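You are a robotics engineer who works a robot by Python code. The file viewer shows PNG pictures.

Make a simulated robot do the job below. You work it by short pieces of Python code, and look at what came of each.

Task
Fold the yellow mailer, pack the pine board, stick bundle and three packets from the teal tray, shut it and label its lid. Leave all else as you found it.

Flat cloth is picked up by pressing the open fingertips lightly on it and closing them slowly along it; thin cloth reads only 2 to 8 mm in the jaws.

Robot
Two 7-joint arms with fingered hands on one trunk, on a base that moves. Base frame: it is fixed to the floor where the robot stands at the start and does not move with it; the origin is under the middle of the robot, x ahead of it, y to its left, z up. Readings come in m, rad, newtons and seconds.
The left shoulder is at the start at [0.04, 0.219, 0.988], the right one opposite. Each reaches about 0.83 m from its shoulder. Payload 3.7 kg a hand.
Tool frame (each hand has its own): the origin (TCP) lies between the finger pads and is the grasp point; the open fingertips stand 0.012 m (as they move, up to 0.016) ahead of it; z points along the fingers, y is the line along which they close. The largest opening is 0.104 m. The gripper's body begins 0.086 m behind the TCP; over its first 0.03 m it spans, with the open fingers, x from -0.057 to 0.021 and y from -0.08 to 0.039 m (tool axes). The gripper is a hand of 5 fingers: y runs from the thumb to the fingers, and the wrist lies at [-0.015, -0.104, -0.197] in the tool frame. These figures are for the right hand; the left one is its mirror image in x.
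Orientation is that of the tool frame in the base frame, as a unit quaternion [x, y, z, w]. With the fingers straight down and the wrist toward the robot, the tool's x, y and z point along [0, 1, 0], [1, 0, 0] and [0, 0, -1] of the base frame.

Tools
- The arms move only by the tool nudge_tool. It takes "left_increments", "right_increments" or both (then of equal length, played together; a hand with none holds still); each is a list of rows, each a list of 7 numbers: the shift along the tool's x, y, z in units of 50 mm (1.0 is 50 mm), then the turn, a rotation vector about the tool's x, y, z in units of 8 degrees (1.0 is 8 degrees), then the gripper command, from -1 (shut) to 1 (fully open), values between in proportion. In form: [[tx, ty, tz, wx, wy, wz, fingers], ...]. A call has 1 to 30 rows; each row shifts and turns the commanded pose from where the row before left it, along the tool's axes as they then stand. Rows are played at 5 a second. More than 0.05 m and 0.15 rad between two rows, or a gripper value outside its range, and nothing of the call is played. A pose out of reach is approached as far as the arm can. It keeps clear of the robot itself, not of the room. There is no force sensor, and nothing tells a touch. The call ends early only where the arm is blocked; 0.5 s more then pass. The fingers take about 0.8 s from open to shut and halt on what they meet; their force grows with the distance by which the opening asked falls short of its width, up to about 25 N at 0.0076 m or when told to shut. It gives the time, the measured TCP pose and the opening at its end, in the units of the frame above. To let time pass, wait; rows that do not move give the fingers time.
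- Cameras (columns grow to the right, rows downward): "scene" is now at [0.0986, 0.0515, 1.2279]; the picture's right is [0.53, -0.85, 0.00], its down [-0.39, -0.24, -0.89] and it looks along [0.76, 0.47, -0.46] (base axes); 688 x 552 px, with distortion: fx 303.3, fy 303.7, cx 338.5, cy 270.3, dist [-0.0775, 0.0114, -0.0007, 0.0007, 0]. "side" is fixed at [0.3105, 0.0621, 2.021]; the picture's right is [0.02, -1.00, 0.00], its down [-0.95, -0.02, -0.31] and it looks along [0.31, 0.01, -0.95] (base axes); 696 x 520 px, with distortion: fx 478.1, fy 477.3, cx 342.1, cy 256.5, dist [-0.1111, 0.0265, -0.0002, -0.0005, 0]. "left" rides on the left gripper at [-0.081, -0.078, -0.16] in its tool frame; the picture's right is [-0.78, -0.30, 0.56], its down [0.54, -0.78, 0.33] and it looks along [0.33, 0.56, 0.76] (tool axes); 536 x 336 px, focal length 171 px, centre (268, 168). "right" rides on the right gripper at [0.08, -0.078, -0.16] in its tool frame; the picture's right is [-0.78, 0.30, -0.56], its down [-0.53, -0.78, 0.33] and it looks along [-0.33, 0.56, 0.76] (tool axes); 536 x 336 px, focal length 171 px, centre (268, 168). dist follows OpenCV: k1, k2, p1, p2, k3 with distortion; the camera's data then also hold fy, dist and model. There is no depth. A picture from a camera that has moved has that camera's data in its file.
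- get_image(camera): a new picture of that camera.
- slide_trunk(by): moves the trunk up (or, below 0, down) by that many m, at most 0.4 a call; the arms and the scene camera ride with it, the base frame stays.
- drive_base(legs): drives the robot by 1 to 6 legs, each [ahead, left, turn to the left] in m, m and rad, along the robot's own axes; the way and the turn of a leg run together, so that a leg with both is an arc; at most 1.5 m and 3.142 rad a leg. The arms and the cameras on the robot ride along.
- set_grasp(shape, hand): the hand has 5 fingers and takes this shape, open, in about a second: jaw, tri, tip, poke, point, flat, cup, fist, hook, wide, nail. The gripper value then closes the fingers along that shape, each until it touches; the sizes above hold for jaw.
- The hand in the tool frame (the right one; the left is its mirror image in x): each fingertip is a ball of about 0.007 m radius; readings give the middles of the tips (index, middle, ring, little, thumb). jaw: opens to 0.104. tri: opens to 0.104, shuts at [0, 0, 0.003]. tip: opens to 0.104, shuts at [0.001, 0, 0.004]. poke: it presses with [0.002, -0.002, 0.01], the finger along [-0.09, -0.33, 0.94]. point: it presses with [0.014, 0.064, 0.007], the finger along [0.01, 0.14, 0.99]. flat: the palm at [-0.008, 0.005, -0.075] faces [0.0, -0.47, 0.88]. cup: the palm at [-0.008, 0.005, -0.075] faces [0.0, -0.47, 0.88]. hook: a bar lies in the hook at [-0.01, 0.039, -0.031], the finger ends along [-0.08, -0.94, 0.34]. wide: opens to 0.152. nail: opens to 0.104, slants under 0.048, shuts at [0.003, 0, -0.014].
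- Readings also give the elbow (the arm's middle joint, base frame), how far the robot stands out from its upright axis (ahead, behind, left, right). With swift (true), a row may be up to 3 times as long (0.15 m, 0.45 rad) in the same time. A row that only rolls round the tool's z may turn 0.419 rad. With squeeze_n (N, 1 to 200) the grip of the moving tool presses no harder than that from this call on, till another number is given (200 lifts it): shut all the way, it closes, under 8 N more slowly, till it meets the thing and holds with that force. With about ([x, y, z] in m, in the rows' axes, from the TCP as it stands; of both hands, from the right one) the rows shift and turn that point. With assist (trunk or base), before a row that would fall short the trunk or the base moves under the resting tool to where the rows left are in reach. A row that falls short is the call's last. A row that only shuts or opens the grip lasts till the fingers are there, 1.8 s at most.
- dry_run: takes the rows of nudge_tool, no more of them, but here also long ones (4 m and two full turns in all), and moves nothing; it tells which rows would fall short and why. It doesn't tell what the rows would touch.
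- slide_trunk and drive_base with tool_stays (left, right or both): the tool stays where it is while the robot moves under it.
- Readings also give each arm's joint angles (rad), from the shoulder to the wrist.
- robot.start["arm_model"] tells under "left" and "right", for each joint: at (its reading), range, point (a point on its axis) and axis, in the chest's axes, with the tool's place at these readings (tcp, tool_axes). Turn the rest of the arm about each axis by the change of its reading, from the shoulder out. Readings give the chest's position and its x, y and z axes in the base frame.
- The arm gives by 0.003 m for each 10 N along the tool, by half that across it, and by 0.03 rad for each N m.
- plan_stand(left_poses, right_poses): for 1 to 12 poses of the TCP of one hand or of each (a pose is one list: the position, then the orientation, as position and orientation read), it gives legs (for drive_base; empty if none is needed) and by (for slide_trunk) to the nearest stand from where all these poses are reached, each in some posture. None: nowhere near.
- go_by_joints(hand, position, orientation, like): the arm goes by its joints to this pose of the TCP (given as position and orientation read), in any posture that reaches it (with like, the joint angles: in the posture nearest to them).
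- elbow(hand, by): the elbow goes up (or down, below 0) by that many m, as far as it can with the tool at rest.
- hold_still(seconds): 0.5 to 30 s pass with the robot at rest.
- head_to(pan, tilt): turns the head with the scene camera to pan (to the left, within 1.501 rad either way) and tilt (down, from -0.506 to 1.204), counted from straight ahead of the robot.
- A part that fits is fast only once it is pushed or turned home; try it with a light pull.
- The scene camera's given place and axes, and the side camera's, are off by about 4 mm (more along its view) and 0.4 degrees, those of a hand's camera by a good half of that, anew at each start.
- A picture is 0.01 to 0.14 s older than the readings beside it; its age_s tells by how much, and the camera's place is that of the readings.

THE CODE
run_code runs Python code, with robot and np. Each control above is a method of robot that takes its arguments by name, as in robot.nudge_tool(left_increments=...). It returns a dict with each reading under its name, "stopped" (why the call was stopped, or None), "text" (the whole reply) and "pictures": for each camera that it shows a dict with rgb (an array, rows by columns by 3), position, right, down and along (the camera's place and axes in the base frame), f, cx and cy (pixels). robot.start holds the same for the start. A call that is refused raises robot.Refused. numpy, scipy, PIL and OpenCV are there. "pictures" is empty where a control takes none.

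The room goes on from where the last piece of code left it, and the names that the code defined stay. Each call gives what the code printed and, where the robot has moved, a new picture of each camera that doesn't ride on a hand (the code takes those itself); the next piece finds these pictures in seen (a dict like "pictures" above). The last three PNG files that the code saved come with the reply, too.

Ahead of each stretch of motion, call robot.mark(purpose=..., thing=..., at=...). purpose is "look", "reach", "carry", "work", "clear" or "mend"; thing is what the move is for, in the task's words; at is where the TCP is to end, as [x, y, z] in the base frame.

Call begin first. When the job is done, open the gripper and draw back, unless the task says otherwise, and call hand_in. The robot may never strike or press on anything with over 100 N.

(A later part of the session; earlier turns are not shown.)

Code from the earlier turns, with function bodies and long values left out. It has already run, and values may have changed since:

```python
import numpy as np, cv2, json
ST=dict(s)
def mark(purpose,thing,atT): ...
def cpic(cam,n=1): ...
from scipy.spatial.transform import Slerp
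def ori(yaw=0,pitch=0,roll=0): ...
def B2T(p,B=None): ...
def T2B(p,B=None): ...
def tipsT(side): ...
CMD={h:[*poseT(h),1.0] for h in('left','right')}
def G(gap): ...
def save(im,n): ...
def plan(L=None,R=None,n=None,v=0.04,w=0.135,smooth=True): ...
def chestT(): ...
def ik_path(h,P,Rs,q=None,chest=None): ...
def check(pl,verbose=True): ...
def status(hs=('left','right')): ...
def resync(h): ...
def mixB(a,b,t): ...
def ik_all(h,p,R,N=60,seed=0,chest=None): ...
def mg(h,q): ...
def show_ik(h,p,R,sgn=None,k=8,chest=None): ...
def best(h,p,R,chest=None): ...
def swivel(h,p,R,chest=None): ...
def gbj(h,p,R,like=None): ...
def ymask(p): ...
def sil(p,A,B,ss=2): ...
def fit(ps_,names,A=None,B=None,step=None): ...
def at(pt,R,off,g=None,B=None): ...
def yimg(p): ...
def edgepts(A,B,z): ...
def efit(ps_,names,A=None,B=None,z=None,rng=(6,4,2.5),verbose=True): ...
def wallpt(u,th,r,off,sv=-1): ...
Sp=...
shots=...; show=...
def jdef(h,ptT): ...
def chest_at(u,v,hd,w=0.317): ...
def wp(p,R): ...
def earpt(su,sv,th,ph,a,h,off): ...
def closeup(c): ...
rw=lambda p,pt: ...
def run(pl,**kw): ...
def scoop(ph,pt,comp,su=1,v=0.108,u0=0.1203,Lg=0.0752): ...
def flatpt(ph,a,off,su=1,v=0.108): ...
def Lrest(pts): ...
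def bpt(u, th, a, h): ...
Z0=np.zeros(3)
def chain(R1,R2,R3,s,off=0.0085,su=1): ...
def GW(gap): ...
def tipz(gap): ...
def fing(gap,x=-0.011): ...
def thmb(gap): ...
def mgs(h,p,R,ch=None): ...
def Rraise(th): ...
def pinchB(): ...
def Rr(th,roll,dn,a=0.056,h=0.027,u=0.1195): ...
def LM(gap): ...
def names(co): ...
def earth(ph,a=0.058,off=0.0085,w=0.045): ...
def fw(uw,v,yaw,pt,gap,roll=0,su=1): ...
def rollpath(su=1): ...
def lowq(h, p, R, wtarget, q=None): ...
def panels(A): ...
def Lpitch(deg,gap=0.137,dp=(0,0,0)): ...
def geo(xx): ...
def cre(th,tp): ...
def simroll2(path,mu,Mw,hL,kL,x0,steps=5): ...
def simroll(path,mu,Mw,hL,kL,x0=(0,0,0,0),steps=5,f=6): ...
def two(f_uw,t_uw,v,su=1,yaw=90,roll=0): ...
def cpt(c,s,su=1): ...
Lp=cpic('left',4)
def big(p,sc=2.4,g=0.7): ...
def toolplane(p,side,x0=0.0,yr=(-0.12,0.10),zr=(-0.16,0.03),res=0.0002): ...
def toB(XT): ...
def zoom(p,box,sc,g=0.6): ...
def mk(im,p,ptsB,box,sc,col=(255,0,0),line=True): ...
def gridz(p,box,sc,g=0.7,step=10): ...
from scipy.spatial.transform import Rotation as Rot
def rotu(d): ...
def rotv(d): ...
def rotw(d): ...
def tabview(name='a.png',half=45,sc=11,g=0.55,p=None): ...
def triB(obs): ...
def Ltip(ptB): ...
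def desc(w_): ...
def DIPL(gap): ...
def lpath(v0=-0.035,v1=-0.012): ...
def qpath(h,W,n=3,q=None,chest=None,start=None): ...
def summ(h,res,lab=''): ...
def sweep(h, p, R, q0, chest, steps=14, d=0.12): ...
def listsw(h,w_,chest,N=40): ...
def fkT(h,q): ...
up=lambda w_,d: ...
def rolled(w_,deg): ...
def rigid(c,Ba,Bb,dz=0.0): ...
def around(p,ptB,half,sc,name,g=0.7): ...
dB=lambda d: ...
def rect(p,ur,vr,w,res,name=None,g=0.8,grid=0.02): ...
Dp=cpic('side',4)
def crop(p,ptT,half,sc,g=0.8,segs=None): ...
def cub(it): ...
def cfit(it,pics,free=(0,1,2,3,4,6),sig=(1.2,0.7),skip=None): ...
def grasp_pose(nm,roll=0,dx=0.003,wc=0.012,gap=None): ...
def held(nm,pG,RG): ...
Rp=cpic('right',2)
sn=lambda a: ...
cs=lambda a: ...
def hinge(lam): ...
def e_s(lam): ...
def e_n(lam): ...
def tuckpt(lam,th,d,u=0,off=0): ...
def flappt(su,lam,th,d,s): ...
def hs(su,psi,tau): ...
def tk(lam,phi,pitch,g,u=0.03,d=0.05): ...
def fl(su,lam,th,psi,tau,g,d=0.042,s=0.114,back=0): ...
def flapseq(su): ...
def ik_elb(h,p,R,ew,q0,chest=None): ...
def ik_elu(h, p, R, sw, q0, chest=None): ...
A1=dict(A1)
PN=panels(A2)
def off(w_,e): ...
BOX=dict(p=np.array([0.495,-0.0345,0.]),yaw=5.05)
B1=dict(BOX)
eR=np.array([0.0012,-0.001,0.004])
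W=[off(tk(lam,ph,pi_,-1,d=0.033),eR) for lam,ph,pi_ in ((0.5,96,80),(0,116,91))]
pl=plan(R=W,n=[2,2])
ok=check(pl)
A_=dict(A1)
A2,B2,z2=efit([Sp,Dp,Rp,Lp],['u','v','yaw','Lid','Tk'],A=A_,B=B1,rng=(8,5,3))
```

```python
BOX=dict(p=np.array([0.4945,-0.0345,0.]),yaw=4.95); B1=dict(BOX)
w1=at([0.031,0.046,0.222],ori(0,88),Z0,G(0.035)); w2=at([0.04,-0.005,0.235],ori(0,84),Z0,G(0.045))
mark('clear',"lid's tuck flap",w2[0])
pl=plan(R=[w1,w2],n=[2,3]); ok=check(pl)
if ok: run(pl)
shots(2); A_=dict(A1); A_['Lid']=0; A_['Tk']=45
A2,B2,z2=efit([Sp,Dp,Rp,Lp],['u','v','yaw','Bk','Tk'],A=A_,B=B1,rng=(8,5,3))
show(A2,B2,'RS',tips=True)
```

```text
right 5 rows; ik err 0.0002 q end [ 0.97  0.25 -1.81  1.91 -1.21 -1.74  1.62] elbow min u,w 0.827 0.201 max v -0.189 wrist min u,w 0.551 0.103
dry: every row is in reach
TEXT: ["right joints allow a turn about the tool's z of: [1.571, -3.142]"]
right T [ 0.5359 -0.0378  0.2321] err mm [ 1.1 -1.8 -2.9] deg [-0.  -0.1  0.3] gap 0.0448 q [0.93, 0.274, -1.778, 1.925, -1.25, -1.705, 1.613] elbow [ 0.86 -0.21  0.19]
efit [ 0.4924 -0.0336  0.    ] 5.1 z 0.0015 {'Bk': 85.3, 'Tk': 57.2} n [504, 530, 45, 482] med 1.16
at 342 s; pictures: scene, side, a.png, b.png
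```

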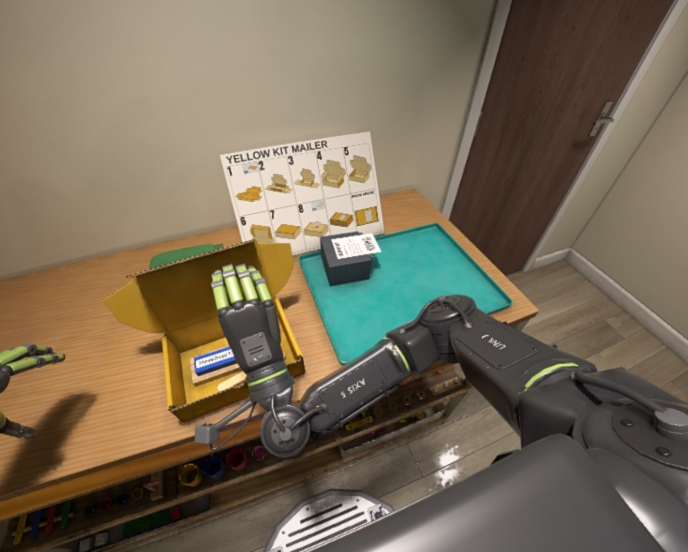

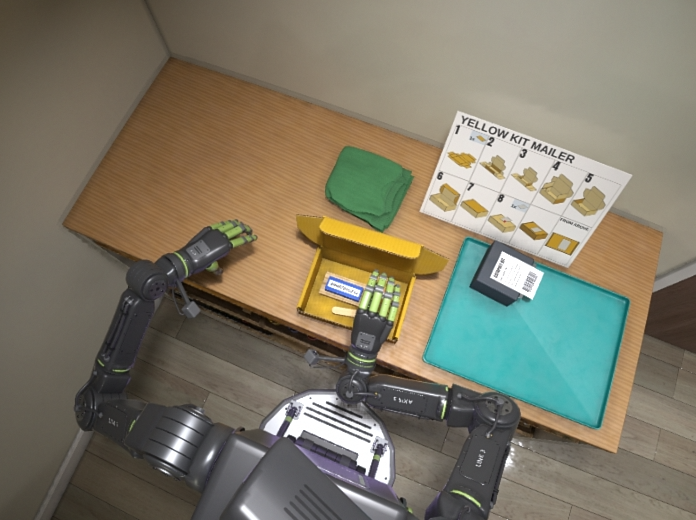

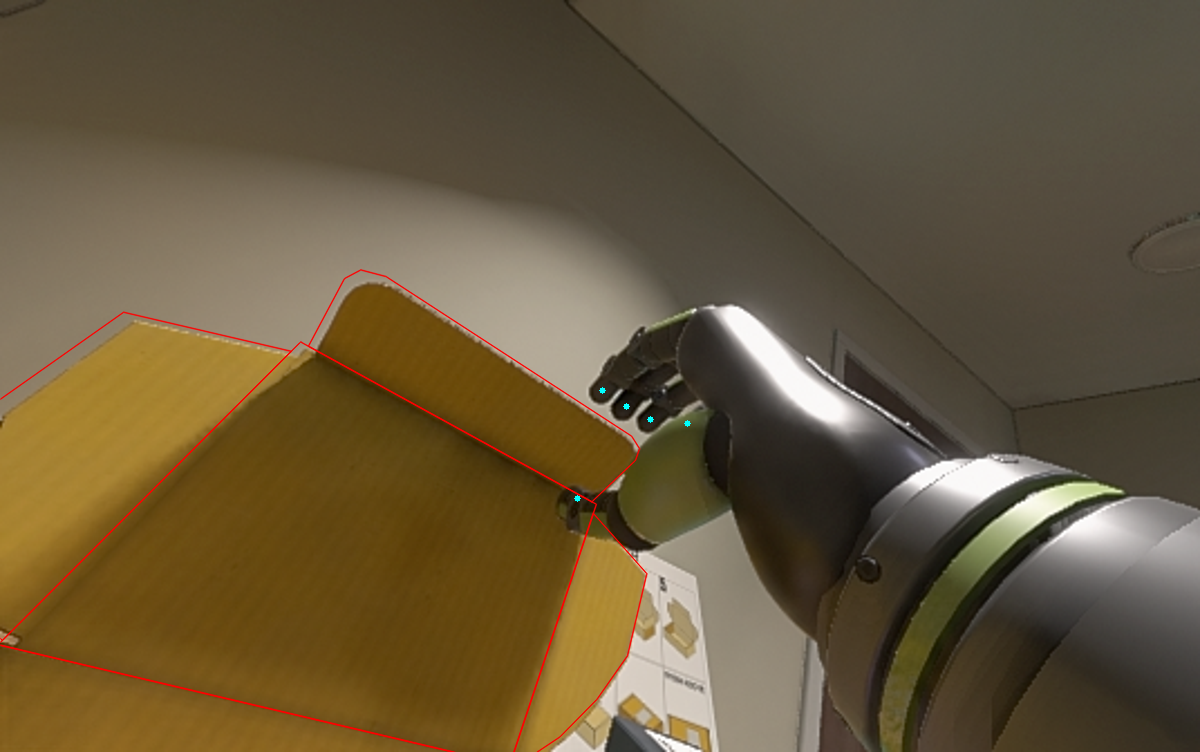

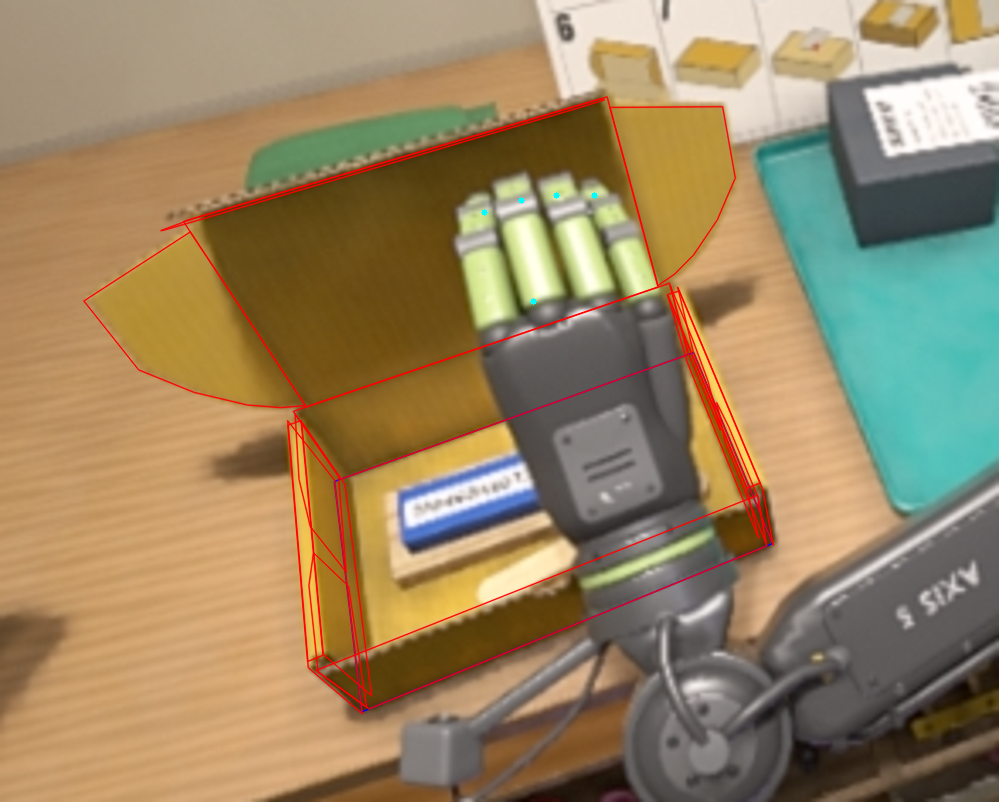

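```python
BOX=dict(p=np.array([0.4955,-0.0335,0.]),yaw=5.2); B1=dict(BOX); A1['Tk']=53
def slerpR(Ra,Rb,t): return Slerp([0,1],Rot.from_matrix([Ra,Rb]))(t).as_matrix()
gR,gL=G(0.042),GW(0.042)
preR=fl(1,-5,0,72,10,gR,back=0.045); preL=fl(-1,-5,0,72,10,gL,back=0.045)
RA=CMD['right'][1]; LA=CMD['left'][1]
WR=[(B2T(np.array([0.15,-0.02,0.225])),slerpR(RA,preR[1],0.45),gR),(B2T(np.array([0.215,0.035,0.205])),slerpR(RA,preR[1],0.85),gR),preR]
WL=[(B2T(np.array([-0.255,0.0,0.175])),slerpR(LA,preL[1],0.45),GW(0.07)),(B2T(np.array([-0.225,0.05,0.195])),slerpR(LA,preL[1],0.85),gL),preL]
print(np.degrees(Rot.from_matrix(RA.T@preR[1]).magnitude()),np.degrees(Rot.from_matrix(LA.T@preL[1]).magnitude()))
pl=plan(L=WL,R=WR); check(pl)
plall=plan(L=WL+flapseq(-1)[1:],R=WR+flapseq(1)[1:]); check(plall)
```

```text
102.07332222930397 85.01934273843698
left 14 rows; ik err 0.0002 q end [ 0.05  0.52  0.29  1.84  1.44 -0.83  0.65] elbow min u,w 0.112 0.112 max v -0.416 wrist min u,w 0.108 0.216
right 14 rows; ik err 0.0001 q end [ 0.86  0.98 -1.2   1.81 -0.37 -0.08  3.  ] elbow min u,w 0.856 0.193 max v -0.202 wrist min u,w 0.568 0.152
dry: every row is in reach
left 27 rows; ik err 0.0002 q end [-0.49 -0.37 -0.09  2.4  -0.49 -0.67  1.41] elbow min u,w 0.112 0.067 max v -0.401 wrist min u,w 0.108 0.187
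right 27 rows; ik err 0.0002 q end [ 0.87  0.45 -1.7   2.2  -0.42 -1.88  2.95] elbow min u,w 0.856 0.191 max v -0.202 wrist min u,w 0.568 0.152
dry: every row is in reach
at 342 s; pictures: scene, side
```

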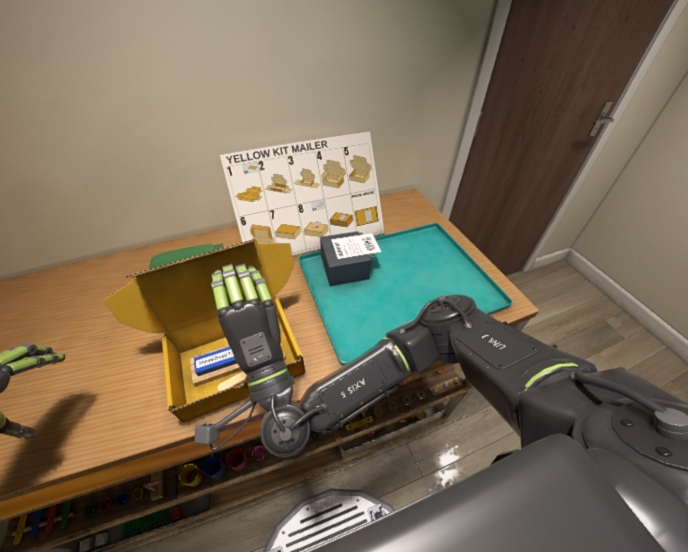

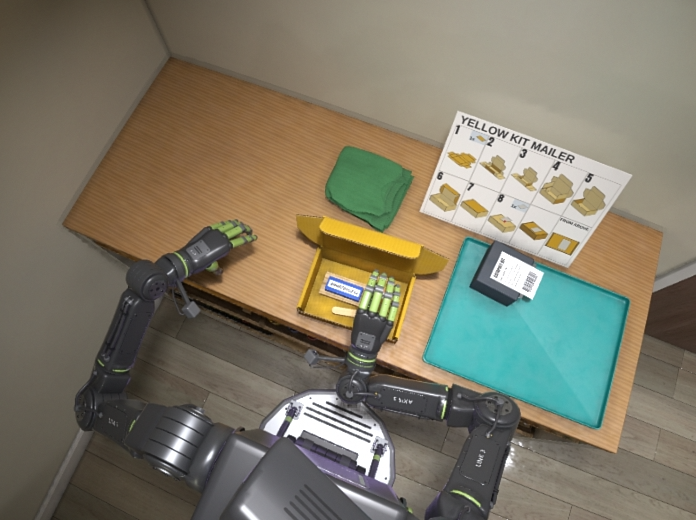

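```python
for ew in (0.13,0.10,0.08):
    q,e,el=ik_elb('right',CMD['right'][0],CMD['right'][1],ew,np.array(ST['right_joint angles']))
    res=ik_path('right',plall['right']['P'],plall['right']['R'],q=q); print(np.round(el,2)); Q=summ('right',res); print(np.round(Q[[7,14,16,20,27]],2)); print(np.round([res[i][2] for i in (7,14,16,20,27)],2))
```

```text
[ 0.86 -0.27  0.13]
 right err 0.0002 margins [1.66 0.68 1.12 0.14 1.41 0.3  0.22] |q6|min 0.08 elbow u [0.86 1.07] v max -0.26 w [0.13 0.26] wrist w min 0.15 qend [ 0.51  0.44 -1.35  2.2  -0.63 -1.71  2.64]
[[ 0.56  0.91 -1.18  2.38 -0.75 -1.03  2.24]
 [ 0.84  0.98 -1.16  1.81 -0.17 -0.08  2.78]
 [ 0.87  0.86 -1.2   1.77 -0.18 -0.16  2.77]
 [ 0.73  0.83 -1.16  2.08 -0.29 -0.72  2.76]
 [ 0.51  0.44 -1.35  2.2  -0.63 -1.71  2.64]]
[[ 1.03 -0.33  0.21]
 [ 1.04 -0.3   0.26]
 [ 1.02 -0.28  0.25]
 [ 1.01 -0.29  0.22]
 [ 0.91 -0.3   0.13]]
[ 0.85 -0.31  0.1 ]
 right err 0.0002 margins [1.41 0.64 1.31 0.14 1.29 0.47 0.5 ] |q6|min 0.08 elbow u [0.85 1.06] v max -0.28 w [0.09 0.25] wrist w min 0.15 qend [ 0.26  0.35 -1.1   2.2  -0.76 -1.54  2.43]
[[ 0.32  0.82 -0.9   2.38 -0.71 -0.9   2.06]
 [ 0.8   0.97 -1.11  1.81  0.11 -0.08  2.49]
 [ 0.81  0.84 -1.12  1.77  0.08 -0.16  2.46]
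 [ 0.53  0.75 -0.91  2.08 -0.18 -0.68  2.5 ]
 [ 0.26  0.35 -1.1   2.2  -0.76 -1.54  2.43]]
[[ 1.01 -0.37  0.17]
 [ 1.04 -0.3   0.25]
 [ 1.02 -0.28  0.23]
 [ 1.   -0.32  0.18]
 [ 0.88 -0.36  0.09]]
[ 0.83 -0.36  0.08]
 right err 0.0002 margins [1.19 0.55 1.48 0.14 1.16 0.66 0.74] |q6|min 0.08 elbow u [0.82 1.05] v max -0.29 w [0.07 0.25] wrist w min 0.15 qend [ 0.04  0.22 -0.89  2.2  -0.85 -1.34  2.24]
[[ 0.14  0.69 -0.68  2.38 -0.63 -0.77  1.85]
 [ 0.77  0.96 -1.06  1.81  0.39 -0.08  2.19]
 [ 0.75  0.82 -1.03  1.77  0.34 -0.17  2.16]
 [ 0.38  0.64 -0.71  2.08 -0.05 -0.66  2.23]
 [ 0.04  0.22 -0.89  2.2  -0.85 -1.34  2.24]]
[[ 0.98 -0.4   0.14]
 [ 1.04 -0.31  0.25]
 [ 1.01 -0.29  0.22]
 [ 0.97 -0.34  0.15]
 [ 0.84 -0.42  0.07]]
at 342 s; pictures: none, as the robot has not moved
```

```python
mark('reach',"lid's dust flaps",flapseq(1)[1][0])
run(pl)
shots(2)
A2,B2,z2=efit([Sp,Dp,Rp,Lp],['u','v','yaw','Bk','Tk'],A=A1,B=B1)
for p in (Rp,Lp): efit([p],['u','v','w'],A=A2,B=B2)
show(A2,B2,'LRS',tips=True)
```

```text
TEXT: ["left joints allow a turn about the tool's z of: [2.269, -2.967]", "right joints allow a turn about the tool's z of: [0.873, -6.283]"]
left T [0.2895 0.0314 0.1938] err mm [ 0.9  2.7 -2.8] deg [-0.2  0.  -0.1] gap 0.0409 q [0.054, 0.524, 0.279, 1.833, 1.436, -0.827, 0.654] elbow [ 0.19 -0.42  0.11]
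right T [0.6906 0.0653 0.1966] err mm [2.8 0.3 0. ] deg [-0.1 -0.1 -0.1] gap 0.042 q [0.85, 0.988, -1.175, 1.803, -0.288, -0.068, 2.913] elbow [ 1.04 -0.31  0.26]
efit [ 0.4941 -0.0348  0.    ] 4.83 z 0.0015 {'Bk': 85.1, 'Tk': 57.0} n [515, 471, 330, 243] med 0.73
efit [ 0.4956 -0.0341  0.    ] 4.83 z 0.0023 {} n [346] med 0.66
efit [ 0.4933 -0.0404  0.    ] 4.83 z 0.0067 {} n [253] med 1.05
at 346 s; pictures: scene, side, a.png, b.png, c.png
```

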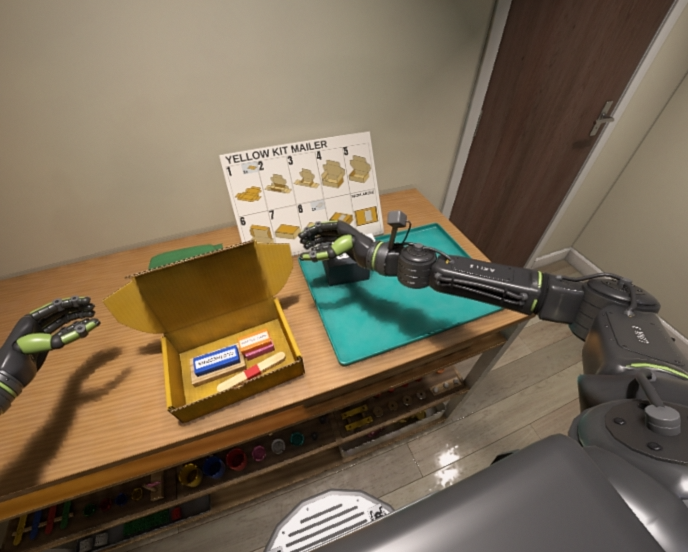

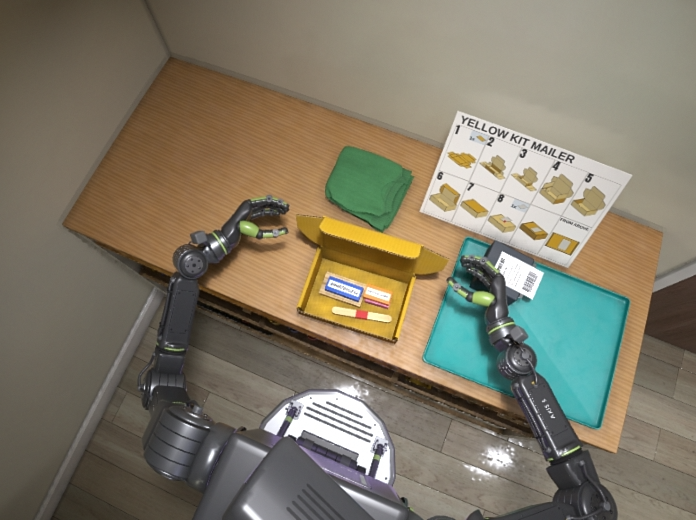

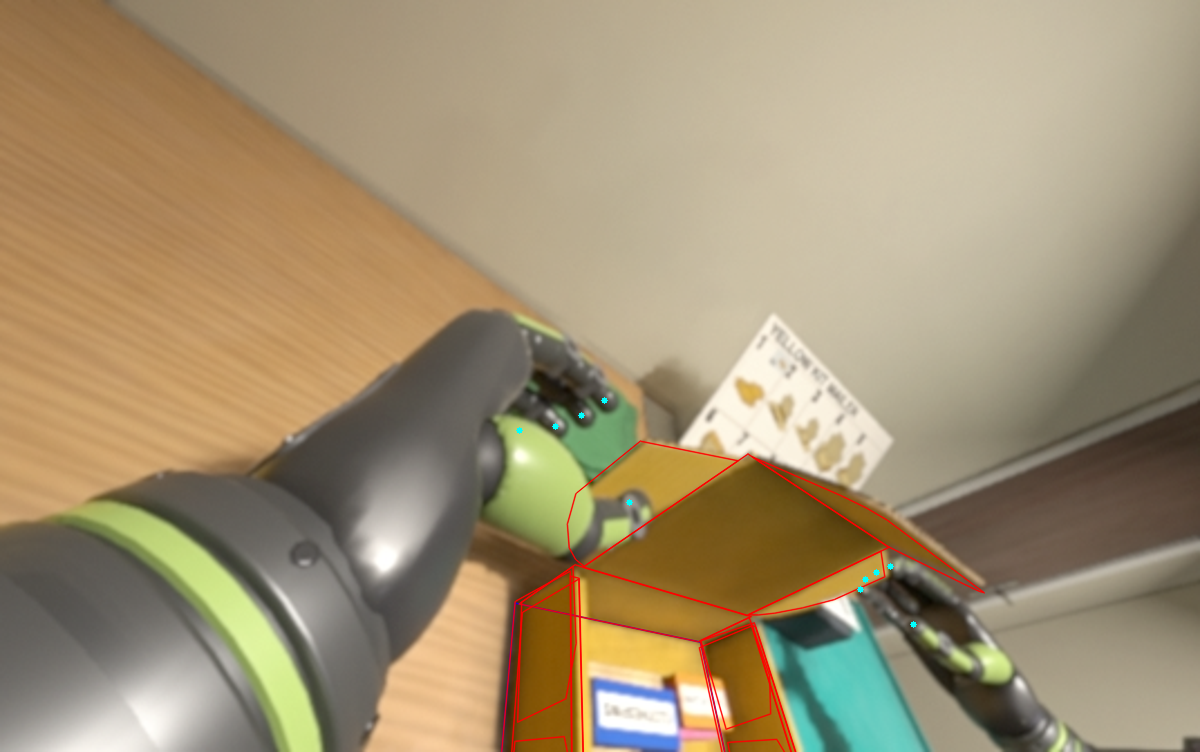

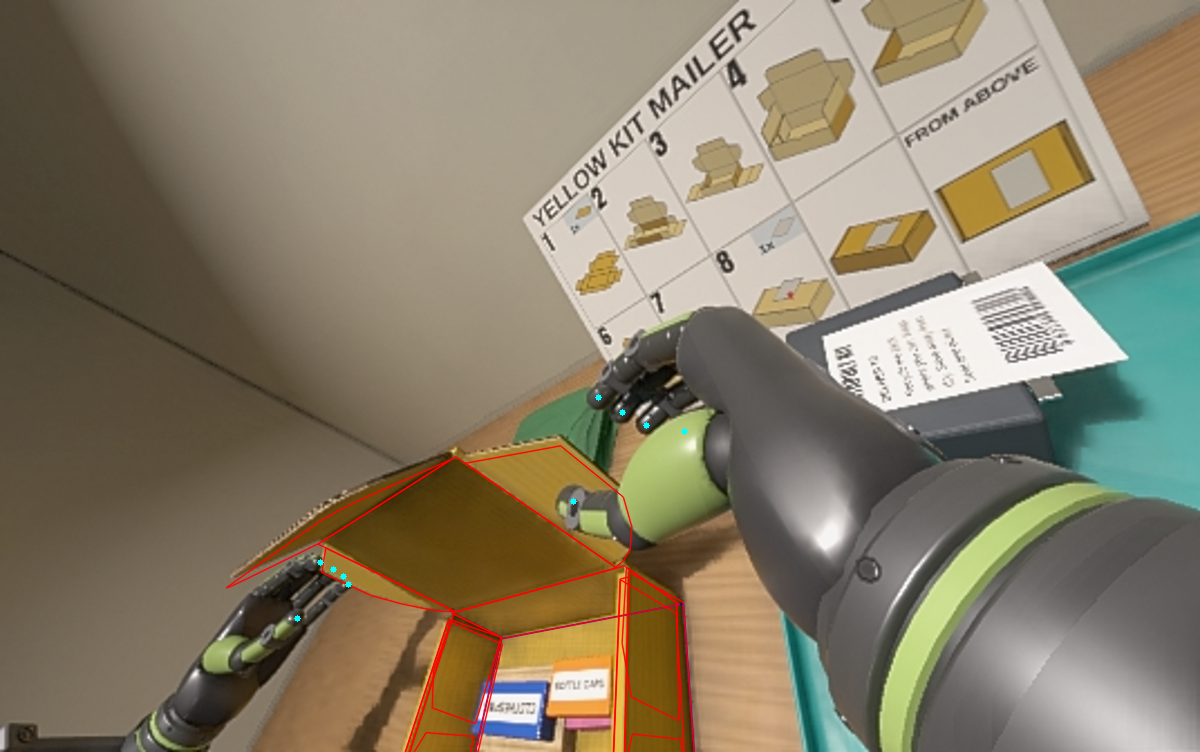

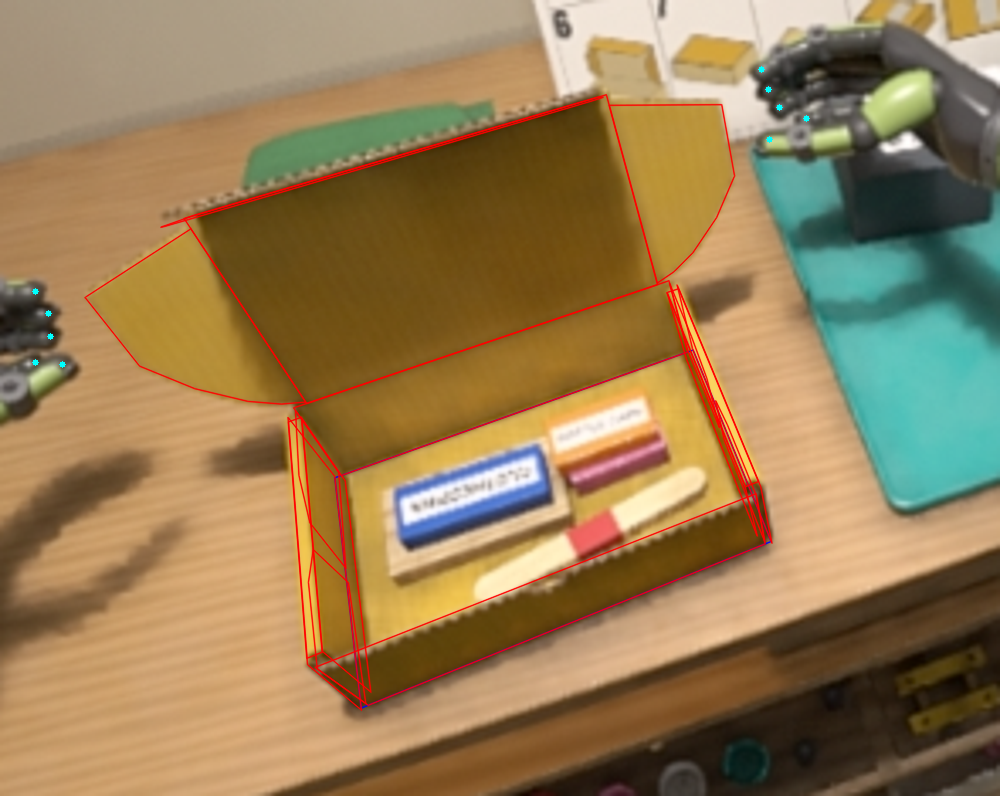

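```python
R_lab=cpic('right',6)
BOX=dict(p=np.array([0.4947,-0.0345,0.]),yaw=4.9); B1=dict(BOX); A1['Tk']=55
eL=np.array([0.0005,0.001,-0.002]); eR=np.array([0.001,0,0])
pl=plan(L=[off(fl(-1,-5,2,72,10,GW(0.024)),eL)],R=[off(fl(1,-5,2,72,10,G(0.024)),eR)],n=[3]); ok=check(pl)
if ok: run(pl)
for h in ('left','right'): print(h,np.round([T2B(x) for x in tipsT(h)],4))
shots(2); show(A1,B1,'LR',tips=True)
```

```text
left 3 rows; ik err 0.0002 q end [ 0.09  0.47  0.19  1.85  1.32 -0.78  0.72] elbow min u,w 0.191 0.105 max v -0.402 wrist min u,w 0.149 0.21
right 3 rows; ik err 0.0002 q end [ 0.9   0.87 -1.25  1.8  -0.3  -0.19  2.91] elbow min u,w 1.024 0.25 max v -0.273 wrist min u,w 0.812 0.208
dry: every row is in reach
TEXT: ["left joints allow a turn about the tool's z of: [2.967, -2.793]", "right joints allow a turn about the tool's z of: [0.873, -6.283]"]
left T [0.3298 0.0445 0.1873] err mm [ 1.2  0.9 -3.6] deg [-0.2  0.   0.2] gap 0.0231 q [0.096, 0.468, 0.18, 1.859, 1.297, -0.778, 0.738] elbow [ 0.21 -0.4   0.1 ]
right T [0.6448 0.0714 0.188 ] err mm [ 1.4 -0.2 -0.9] deg [-0.2  0.1 -0.1] gap 0.0216 q [0.852, 0.864, -1.185, 1.792, -0.141, -0.176, 2.719] elbow [ 1.02 -0.28  0.24]
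left [[-0.1588  0.1124  0.1914]
 [-0.1616  0.1111  0.1757]
 [-0.1685  0.1101  0.1604]
 [-0.182   0.1063  0.1471]
 [-0.149   0.0743  0.1869]]
right [[0.1596 0.1109 0.1932]
 [0.1622 0.111  0.1767]
 [0.1683 0.1104 0.1614]
 [0.1835 0.1075 0.1475]
 [0.1512 0.0787 0.188 ]]
at 348 s; pictures: scene, side, a.png, b.png
```

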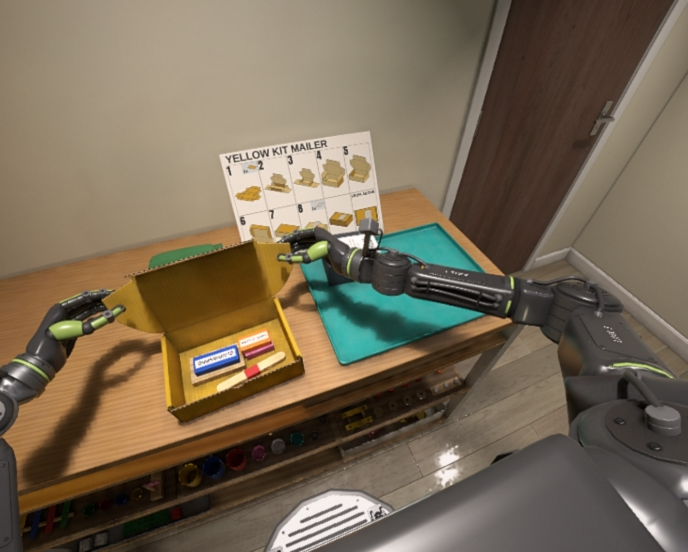

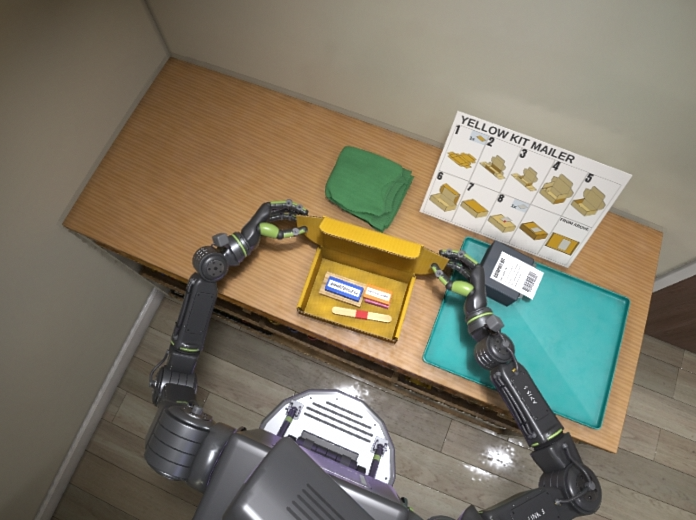

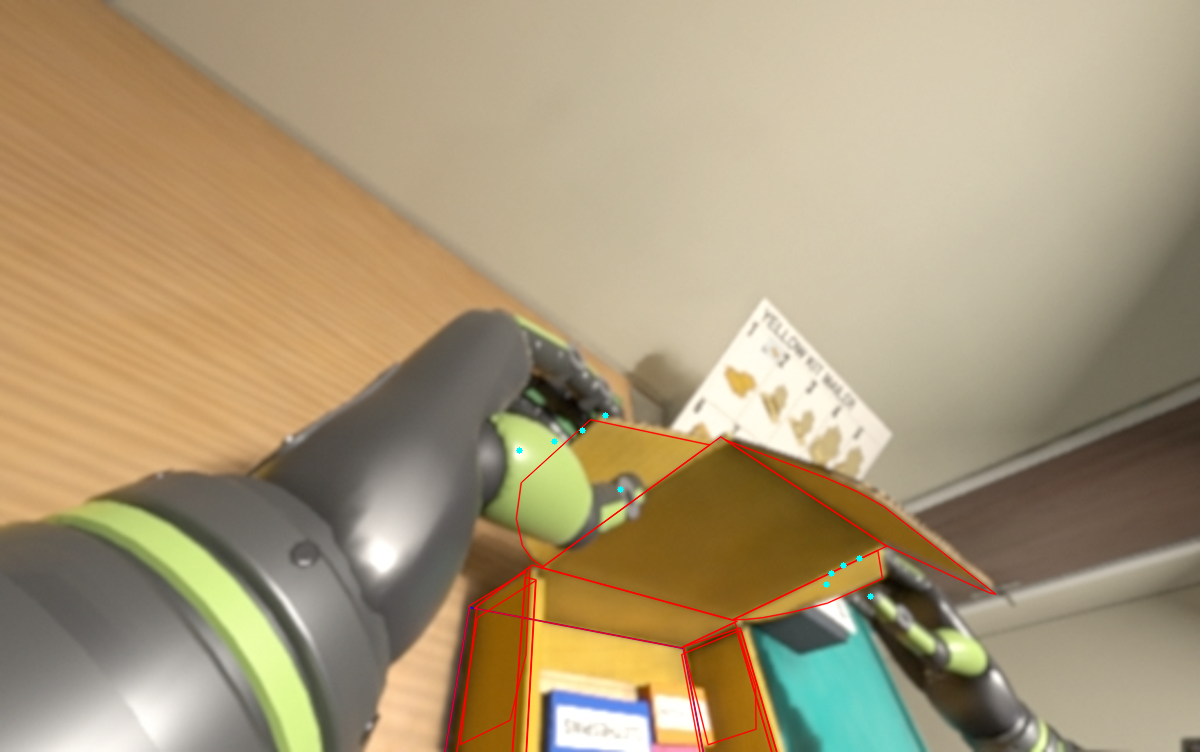

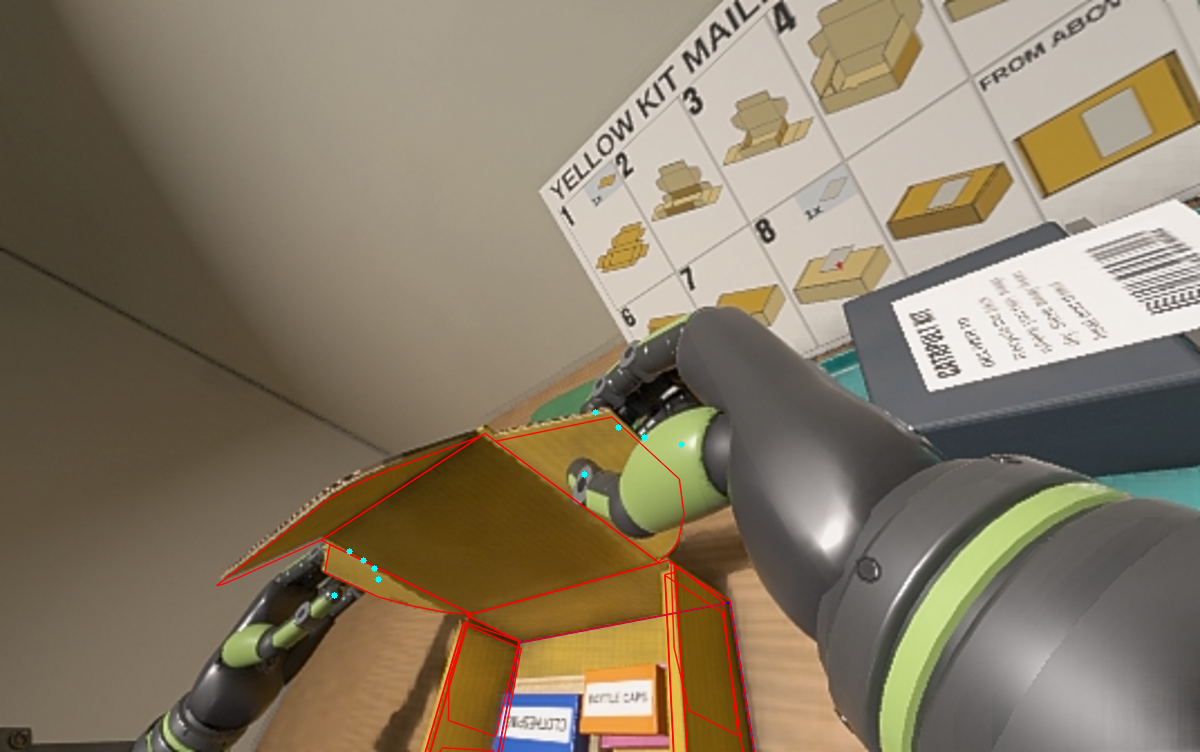

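```python
R_lab2=cpic('right',6)
eL=np.array([0.001,0.0005,-0.003]); eR=np.array([0.001,0,-0.0005])
def both(lam,th,psi,tau,g=-1,**kw): return off(fl(-1,lam,th,psi,tau,g,**kw),eL),off(fl(1,lam,th,psi,tau,g,**kw),eR)
mark('work',"lid's dust flaps",fl(1,50,95,28,25,-1)[0])
a=both(-5,8,72,10)
pl=plan(L=[(a[0][0],a[0][1],GW(0.012)),a[0]],R=[(a[1][0],a[1][1],G(0.012)),a[1]],n=[1,1]); run(pl,squeeze_n=12)
for h in ('left','right'): print(h,np.round([T2B(x) for x in tipsT(h)],4)[[0,1,4]])
S_=[both(-3.5,30,62,11),both(-1.5,55,46,13)]
pl=plan(L=[s[0] for s in S_],R=[s[1] for s in S_],n=[2,3]); ok=check(pl)
if ok: run(pl)
for h in ('left','right'): print(h,np.round([T2B(x) for x in tipsT(h)],4)[[0,1,4]])
shots(2); A_=dict(A1); A_.update(Lid=3.5,DR=55,DL=55)
A2,B2,z2=efit([Sp,Dp,Rp,Lp],['u','v','yaw','Lid','DR','DL'],A=A_,B=B1,rng=(7,5,3))
show(A2,B2,'LRS',tips=True)
```

```text
TEXT: ["left joints allow a turn about the tool's z of: [2.967, -2.793]", "right joints allow a turn about the tool's z of: [0.873, -6.283]"]
left T [0.3319 0.0401 0.1899] err mm [ 3.   0.3 -2.4] deg [0.1 0.1 0.1] gap 0.0001 q [0.084, 0.471, 0.187, 1.876, 1.297, -0.78, 0.744] elbow [ 0.21 -0.4   0.1 ]
right T [0.6444 0.0666 0.19  ] err mm [ 1.  -0.6  0.2] deg [-0.1  0.1  0.1] gap 0.0 q [0.846, 0.874, -1.182, 1.815, -0.14, -0.187, 2.717] elbow [ 1.02 -0.28  0.24]
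left [[-0.1532  0.0942  0.1964]
 [-0.1549  0.094   0.1787]
 [-0.15    0.0813  0.1893]]
right [[0.1533 0.0945 0.1961]
 [0.1587 0.0935 0.1784]
 [0.1536 0.0807 0.1889]]
left 5 rows; ik err 0.0002 q end [-0.09  0.03  0.21  2.29  0.36 -0.85  1.19] elbow min u,w 0.206 0.065 max v -0.406 wrist min u,w 0.188 0.212
right 5 rows; ik err 0.0002 q end [ 0.64  0.69 -1.11  2.15 -0.37 -1.06  2.69] elbow min u,w 0.983 0.181 max v -0.279 wrist min u,w 0.714 0.209
dry: every row is in reach
TEXT: ["left joints allow a turn about the tool's z of: [5.585, -1.222]", "right joints allow a turn about the tool's z of: [1.92, -4.014]"]
left T [0.3485 0.0024 0.1931] err mm [-1.9 -1.6 -0.2] deg [0.1 0.4 0.6] gap 0.0001 q [-0.098, 0.106, 0.152, 2.292, 0.281, -0.82, 1.318] elbow [ 0.32 -0.46  0.06]
right T [0.6349 0.0285 0.1918] err mm [6.7 0.2 1. ] deg [ 0.1 -0.1 -0.6] gap 0.0006 q [0.546, 0.665, -0.993, 2.154, -0.356, -1.021, 2.594] elbow [ 0.97 -0.31  0.16]
left [[-0.143   0.0574  0.1984]
 [-0.1447  0.0544  0.1818]
 [-0.1353  0.0465  0.1931]]
right [[0.1453 0.0588 0.1975]
 [0.1489 0.0549 0.1802]
 [0.1381 0.0464 0.1912]]
efit [ 0.49   -0.0311  0.    ] 3.9 z 0.0015 {'Lid': 6.5, 'DR': 41.5, 'DL': 58.6} n [441, 467, 163, 122] med 1.06
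at 351 s; pictures: scene, side, a.png, b.png, c.png
```

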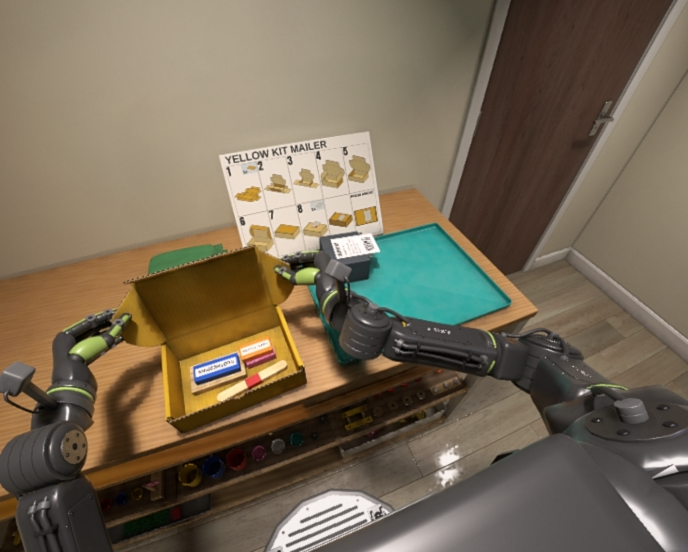

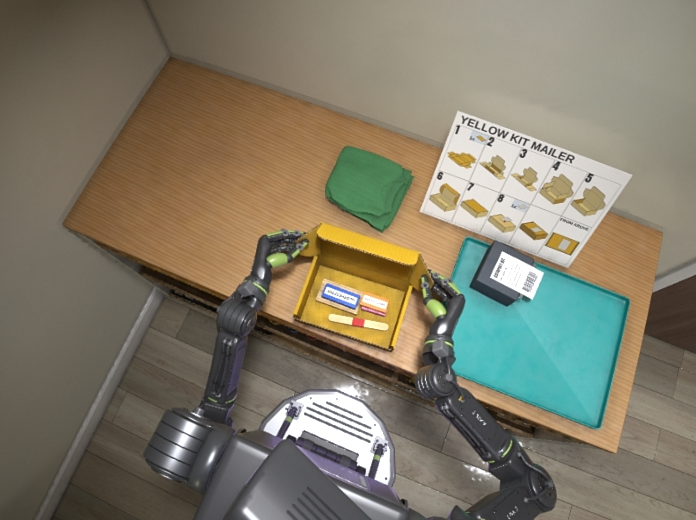

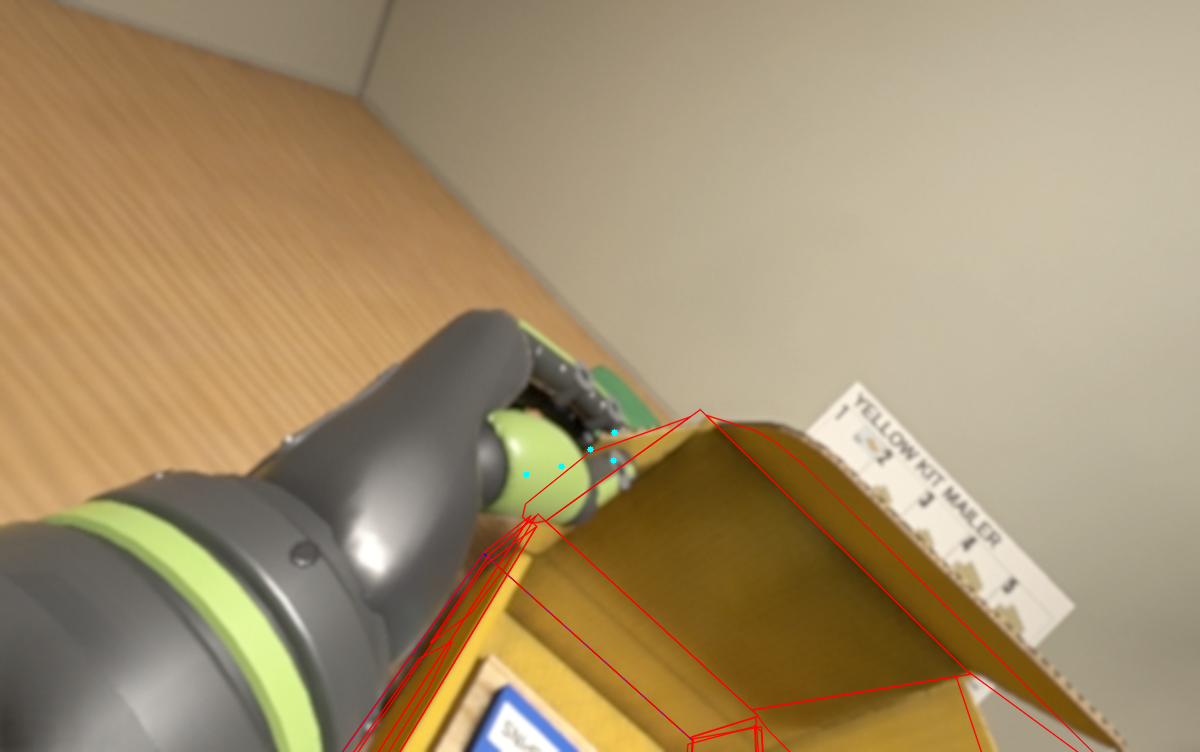

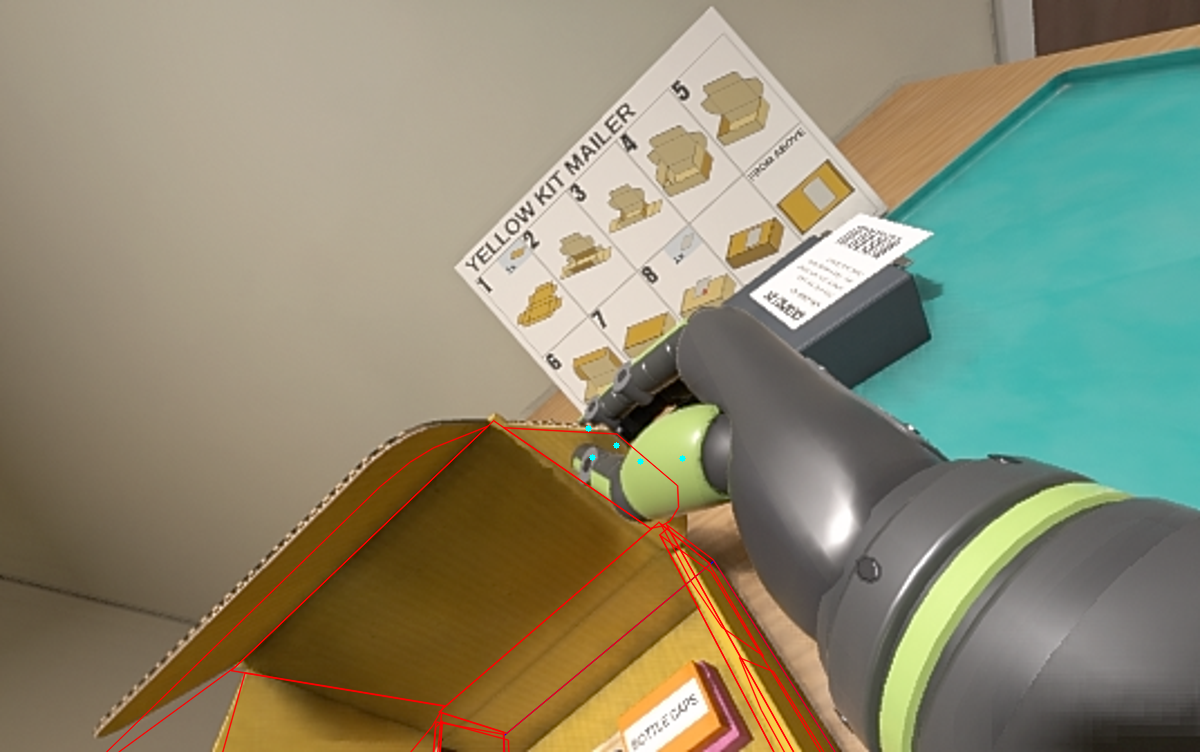

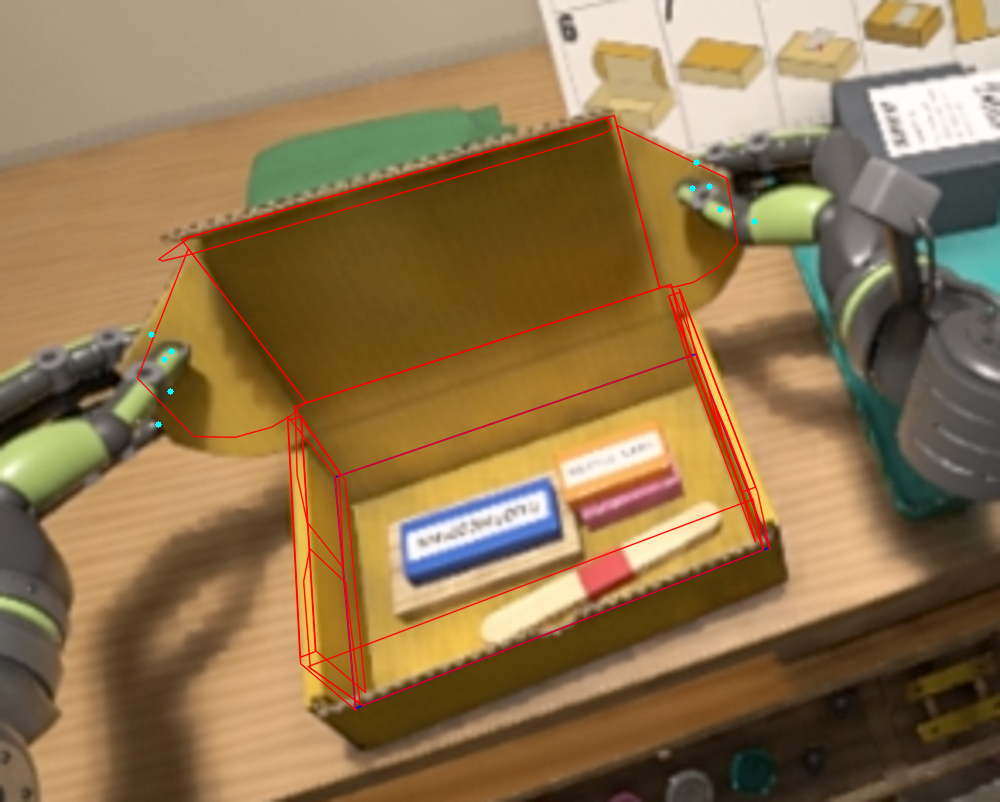

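```python
B_=dict(p=np.array([0.496,-0.056,0.]),yaw=4.5); A_=dict(A1); A_.update(Lid=-1,DR=42,DL=42)
A2,B2,z2=efit([Sp,Dp,Rp,Lp],['u','v','yaw','Bk','Lid','DR','DL','Tk'],A=A_,B=B_,rng=(7,5,3))
A3,B3,z3=efit([Sp,Dp,Rp,Lp],['u','v','w','yaw','Bk','Lid','DR','DL','Tk'],A=A2,B=B2,rng=(4,3))
show(A2,B2,'LRS',tips=True)
for h in ('left','right'): print(h,np.round([T2B(x,B2) for x in tipsT(h)],4)[[0,1,4]])
print(np.round(panels(A2)['DR'],4)); print(np.round(B2T(panels(A2)['base'],B2),3))
```

```text
efit [ 0.4941 -0.0553  0.    ] 4.19 z 0.0015 {'Bk': 87.3, 'Lid': -5.8, 'DR': 44.7, 'DL': 56.7, 'Tk': 59.0} n [511, 548, 228, 171] med 0.9
efit [ 0.493  -0.0536  0.    ] 3.88 z -0.0017 {'Bk': 87.1, 'Lid': -5.3, 'DR': 42.3, 'DL': 57.9, 'Tk': 56.1} n [544, 563, 236, 165] med 0.98
left [[-0.1416  0.0763  0.1984]
 [-0.1432  0.0733  0.1818]
 [-0.1337  0.0656  0.1931]]
right [[0.1467 0.0813 0.1975]
 [0.1504 0.0775 0.1802]
 [0.1397 0.0688 0.1912]]
[[0.1125 0.083  0.0746]
 [0.1214 0.0751 0.0809]
 [0.1321 0.0663 0.0933]
 [0.1463 0.0558 0.1181]
 [0.158  0.0486 0.1485]
 [0.158  0.0569 0.2039]
 [0.1125 0.1047 0.219 ]]
[[ 0.376 -0.143  0.   ]
 [ 0.624 -0.125  0.   ]
 [ 0.612  0.033  0.   ]
 [ 0.364  0.015  0.   ]]
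at 351 s; pictures: a.png, b.png, c.png
```

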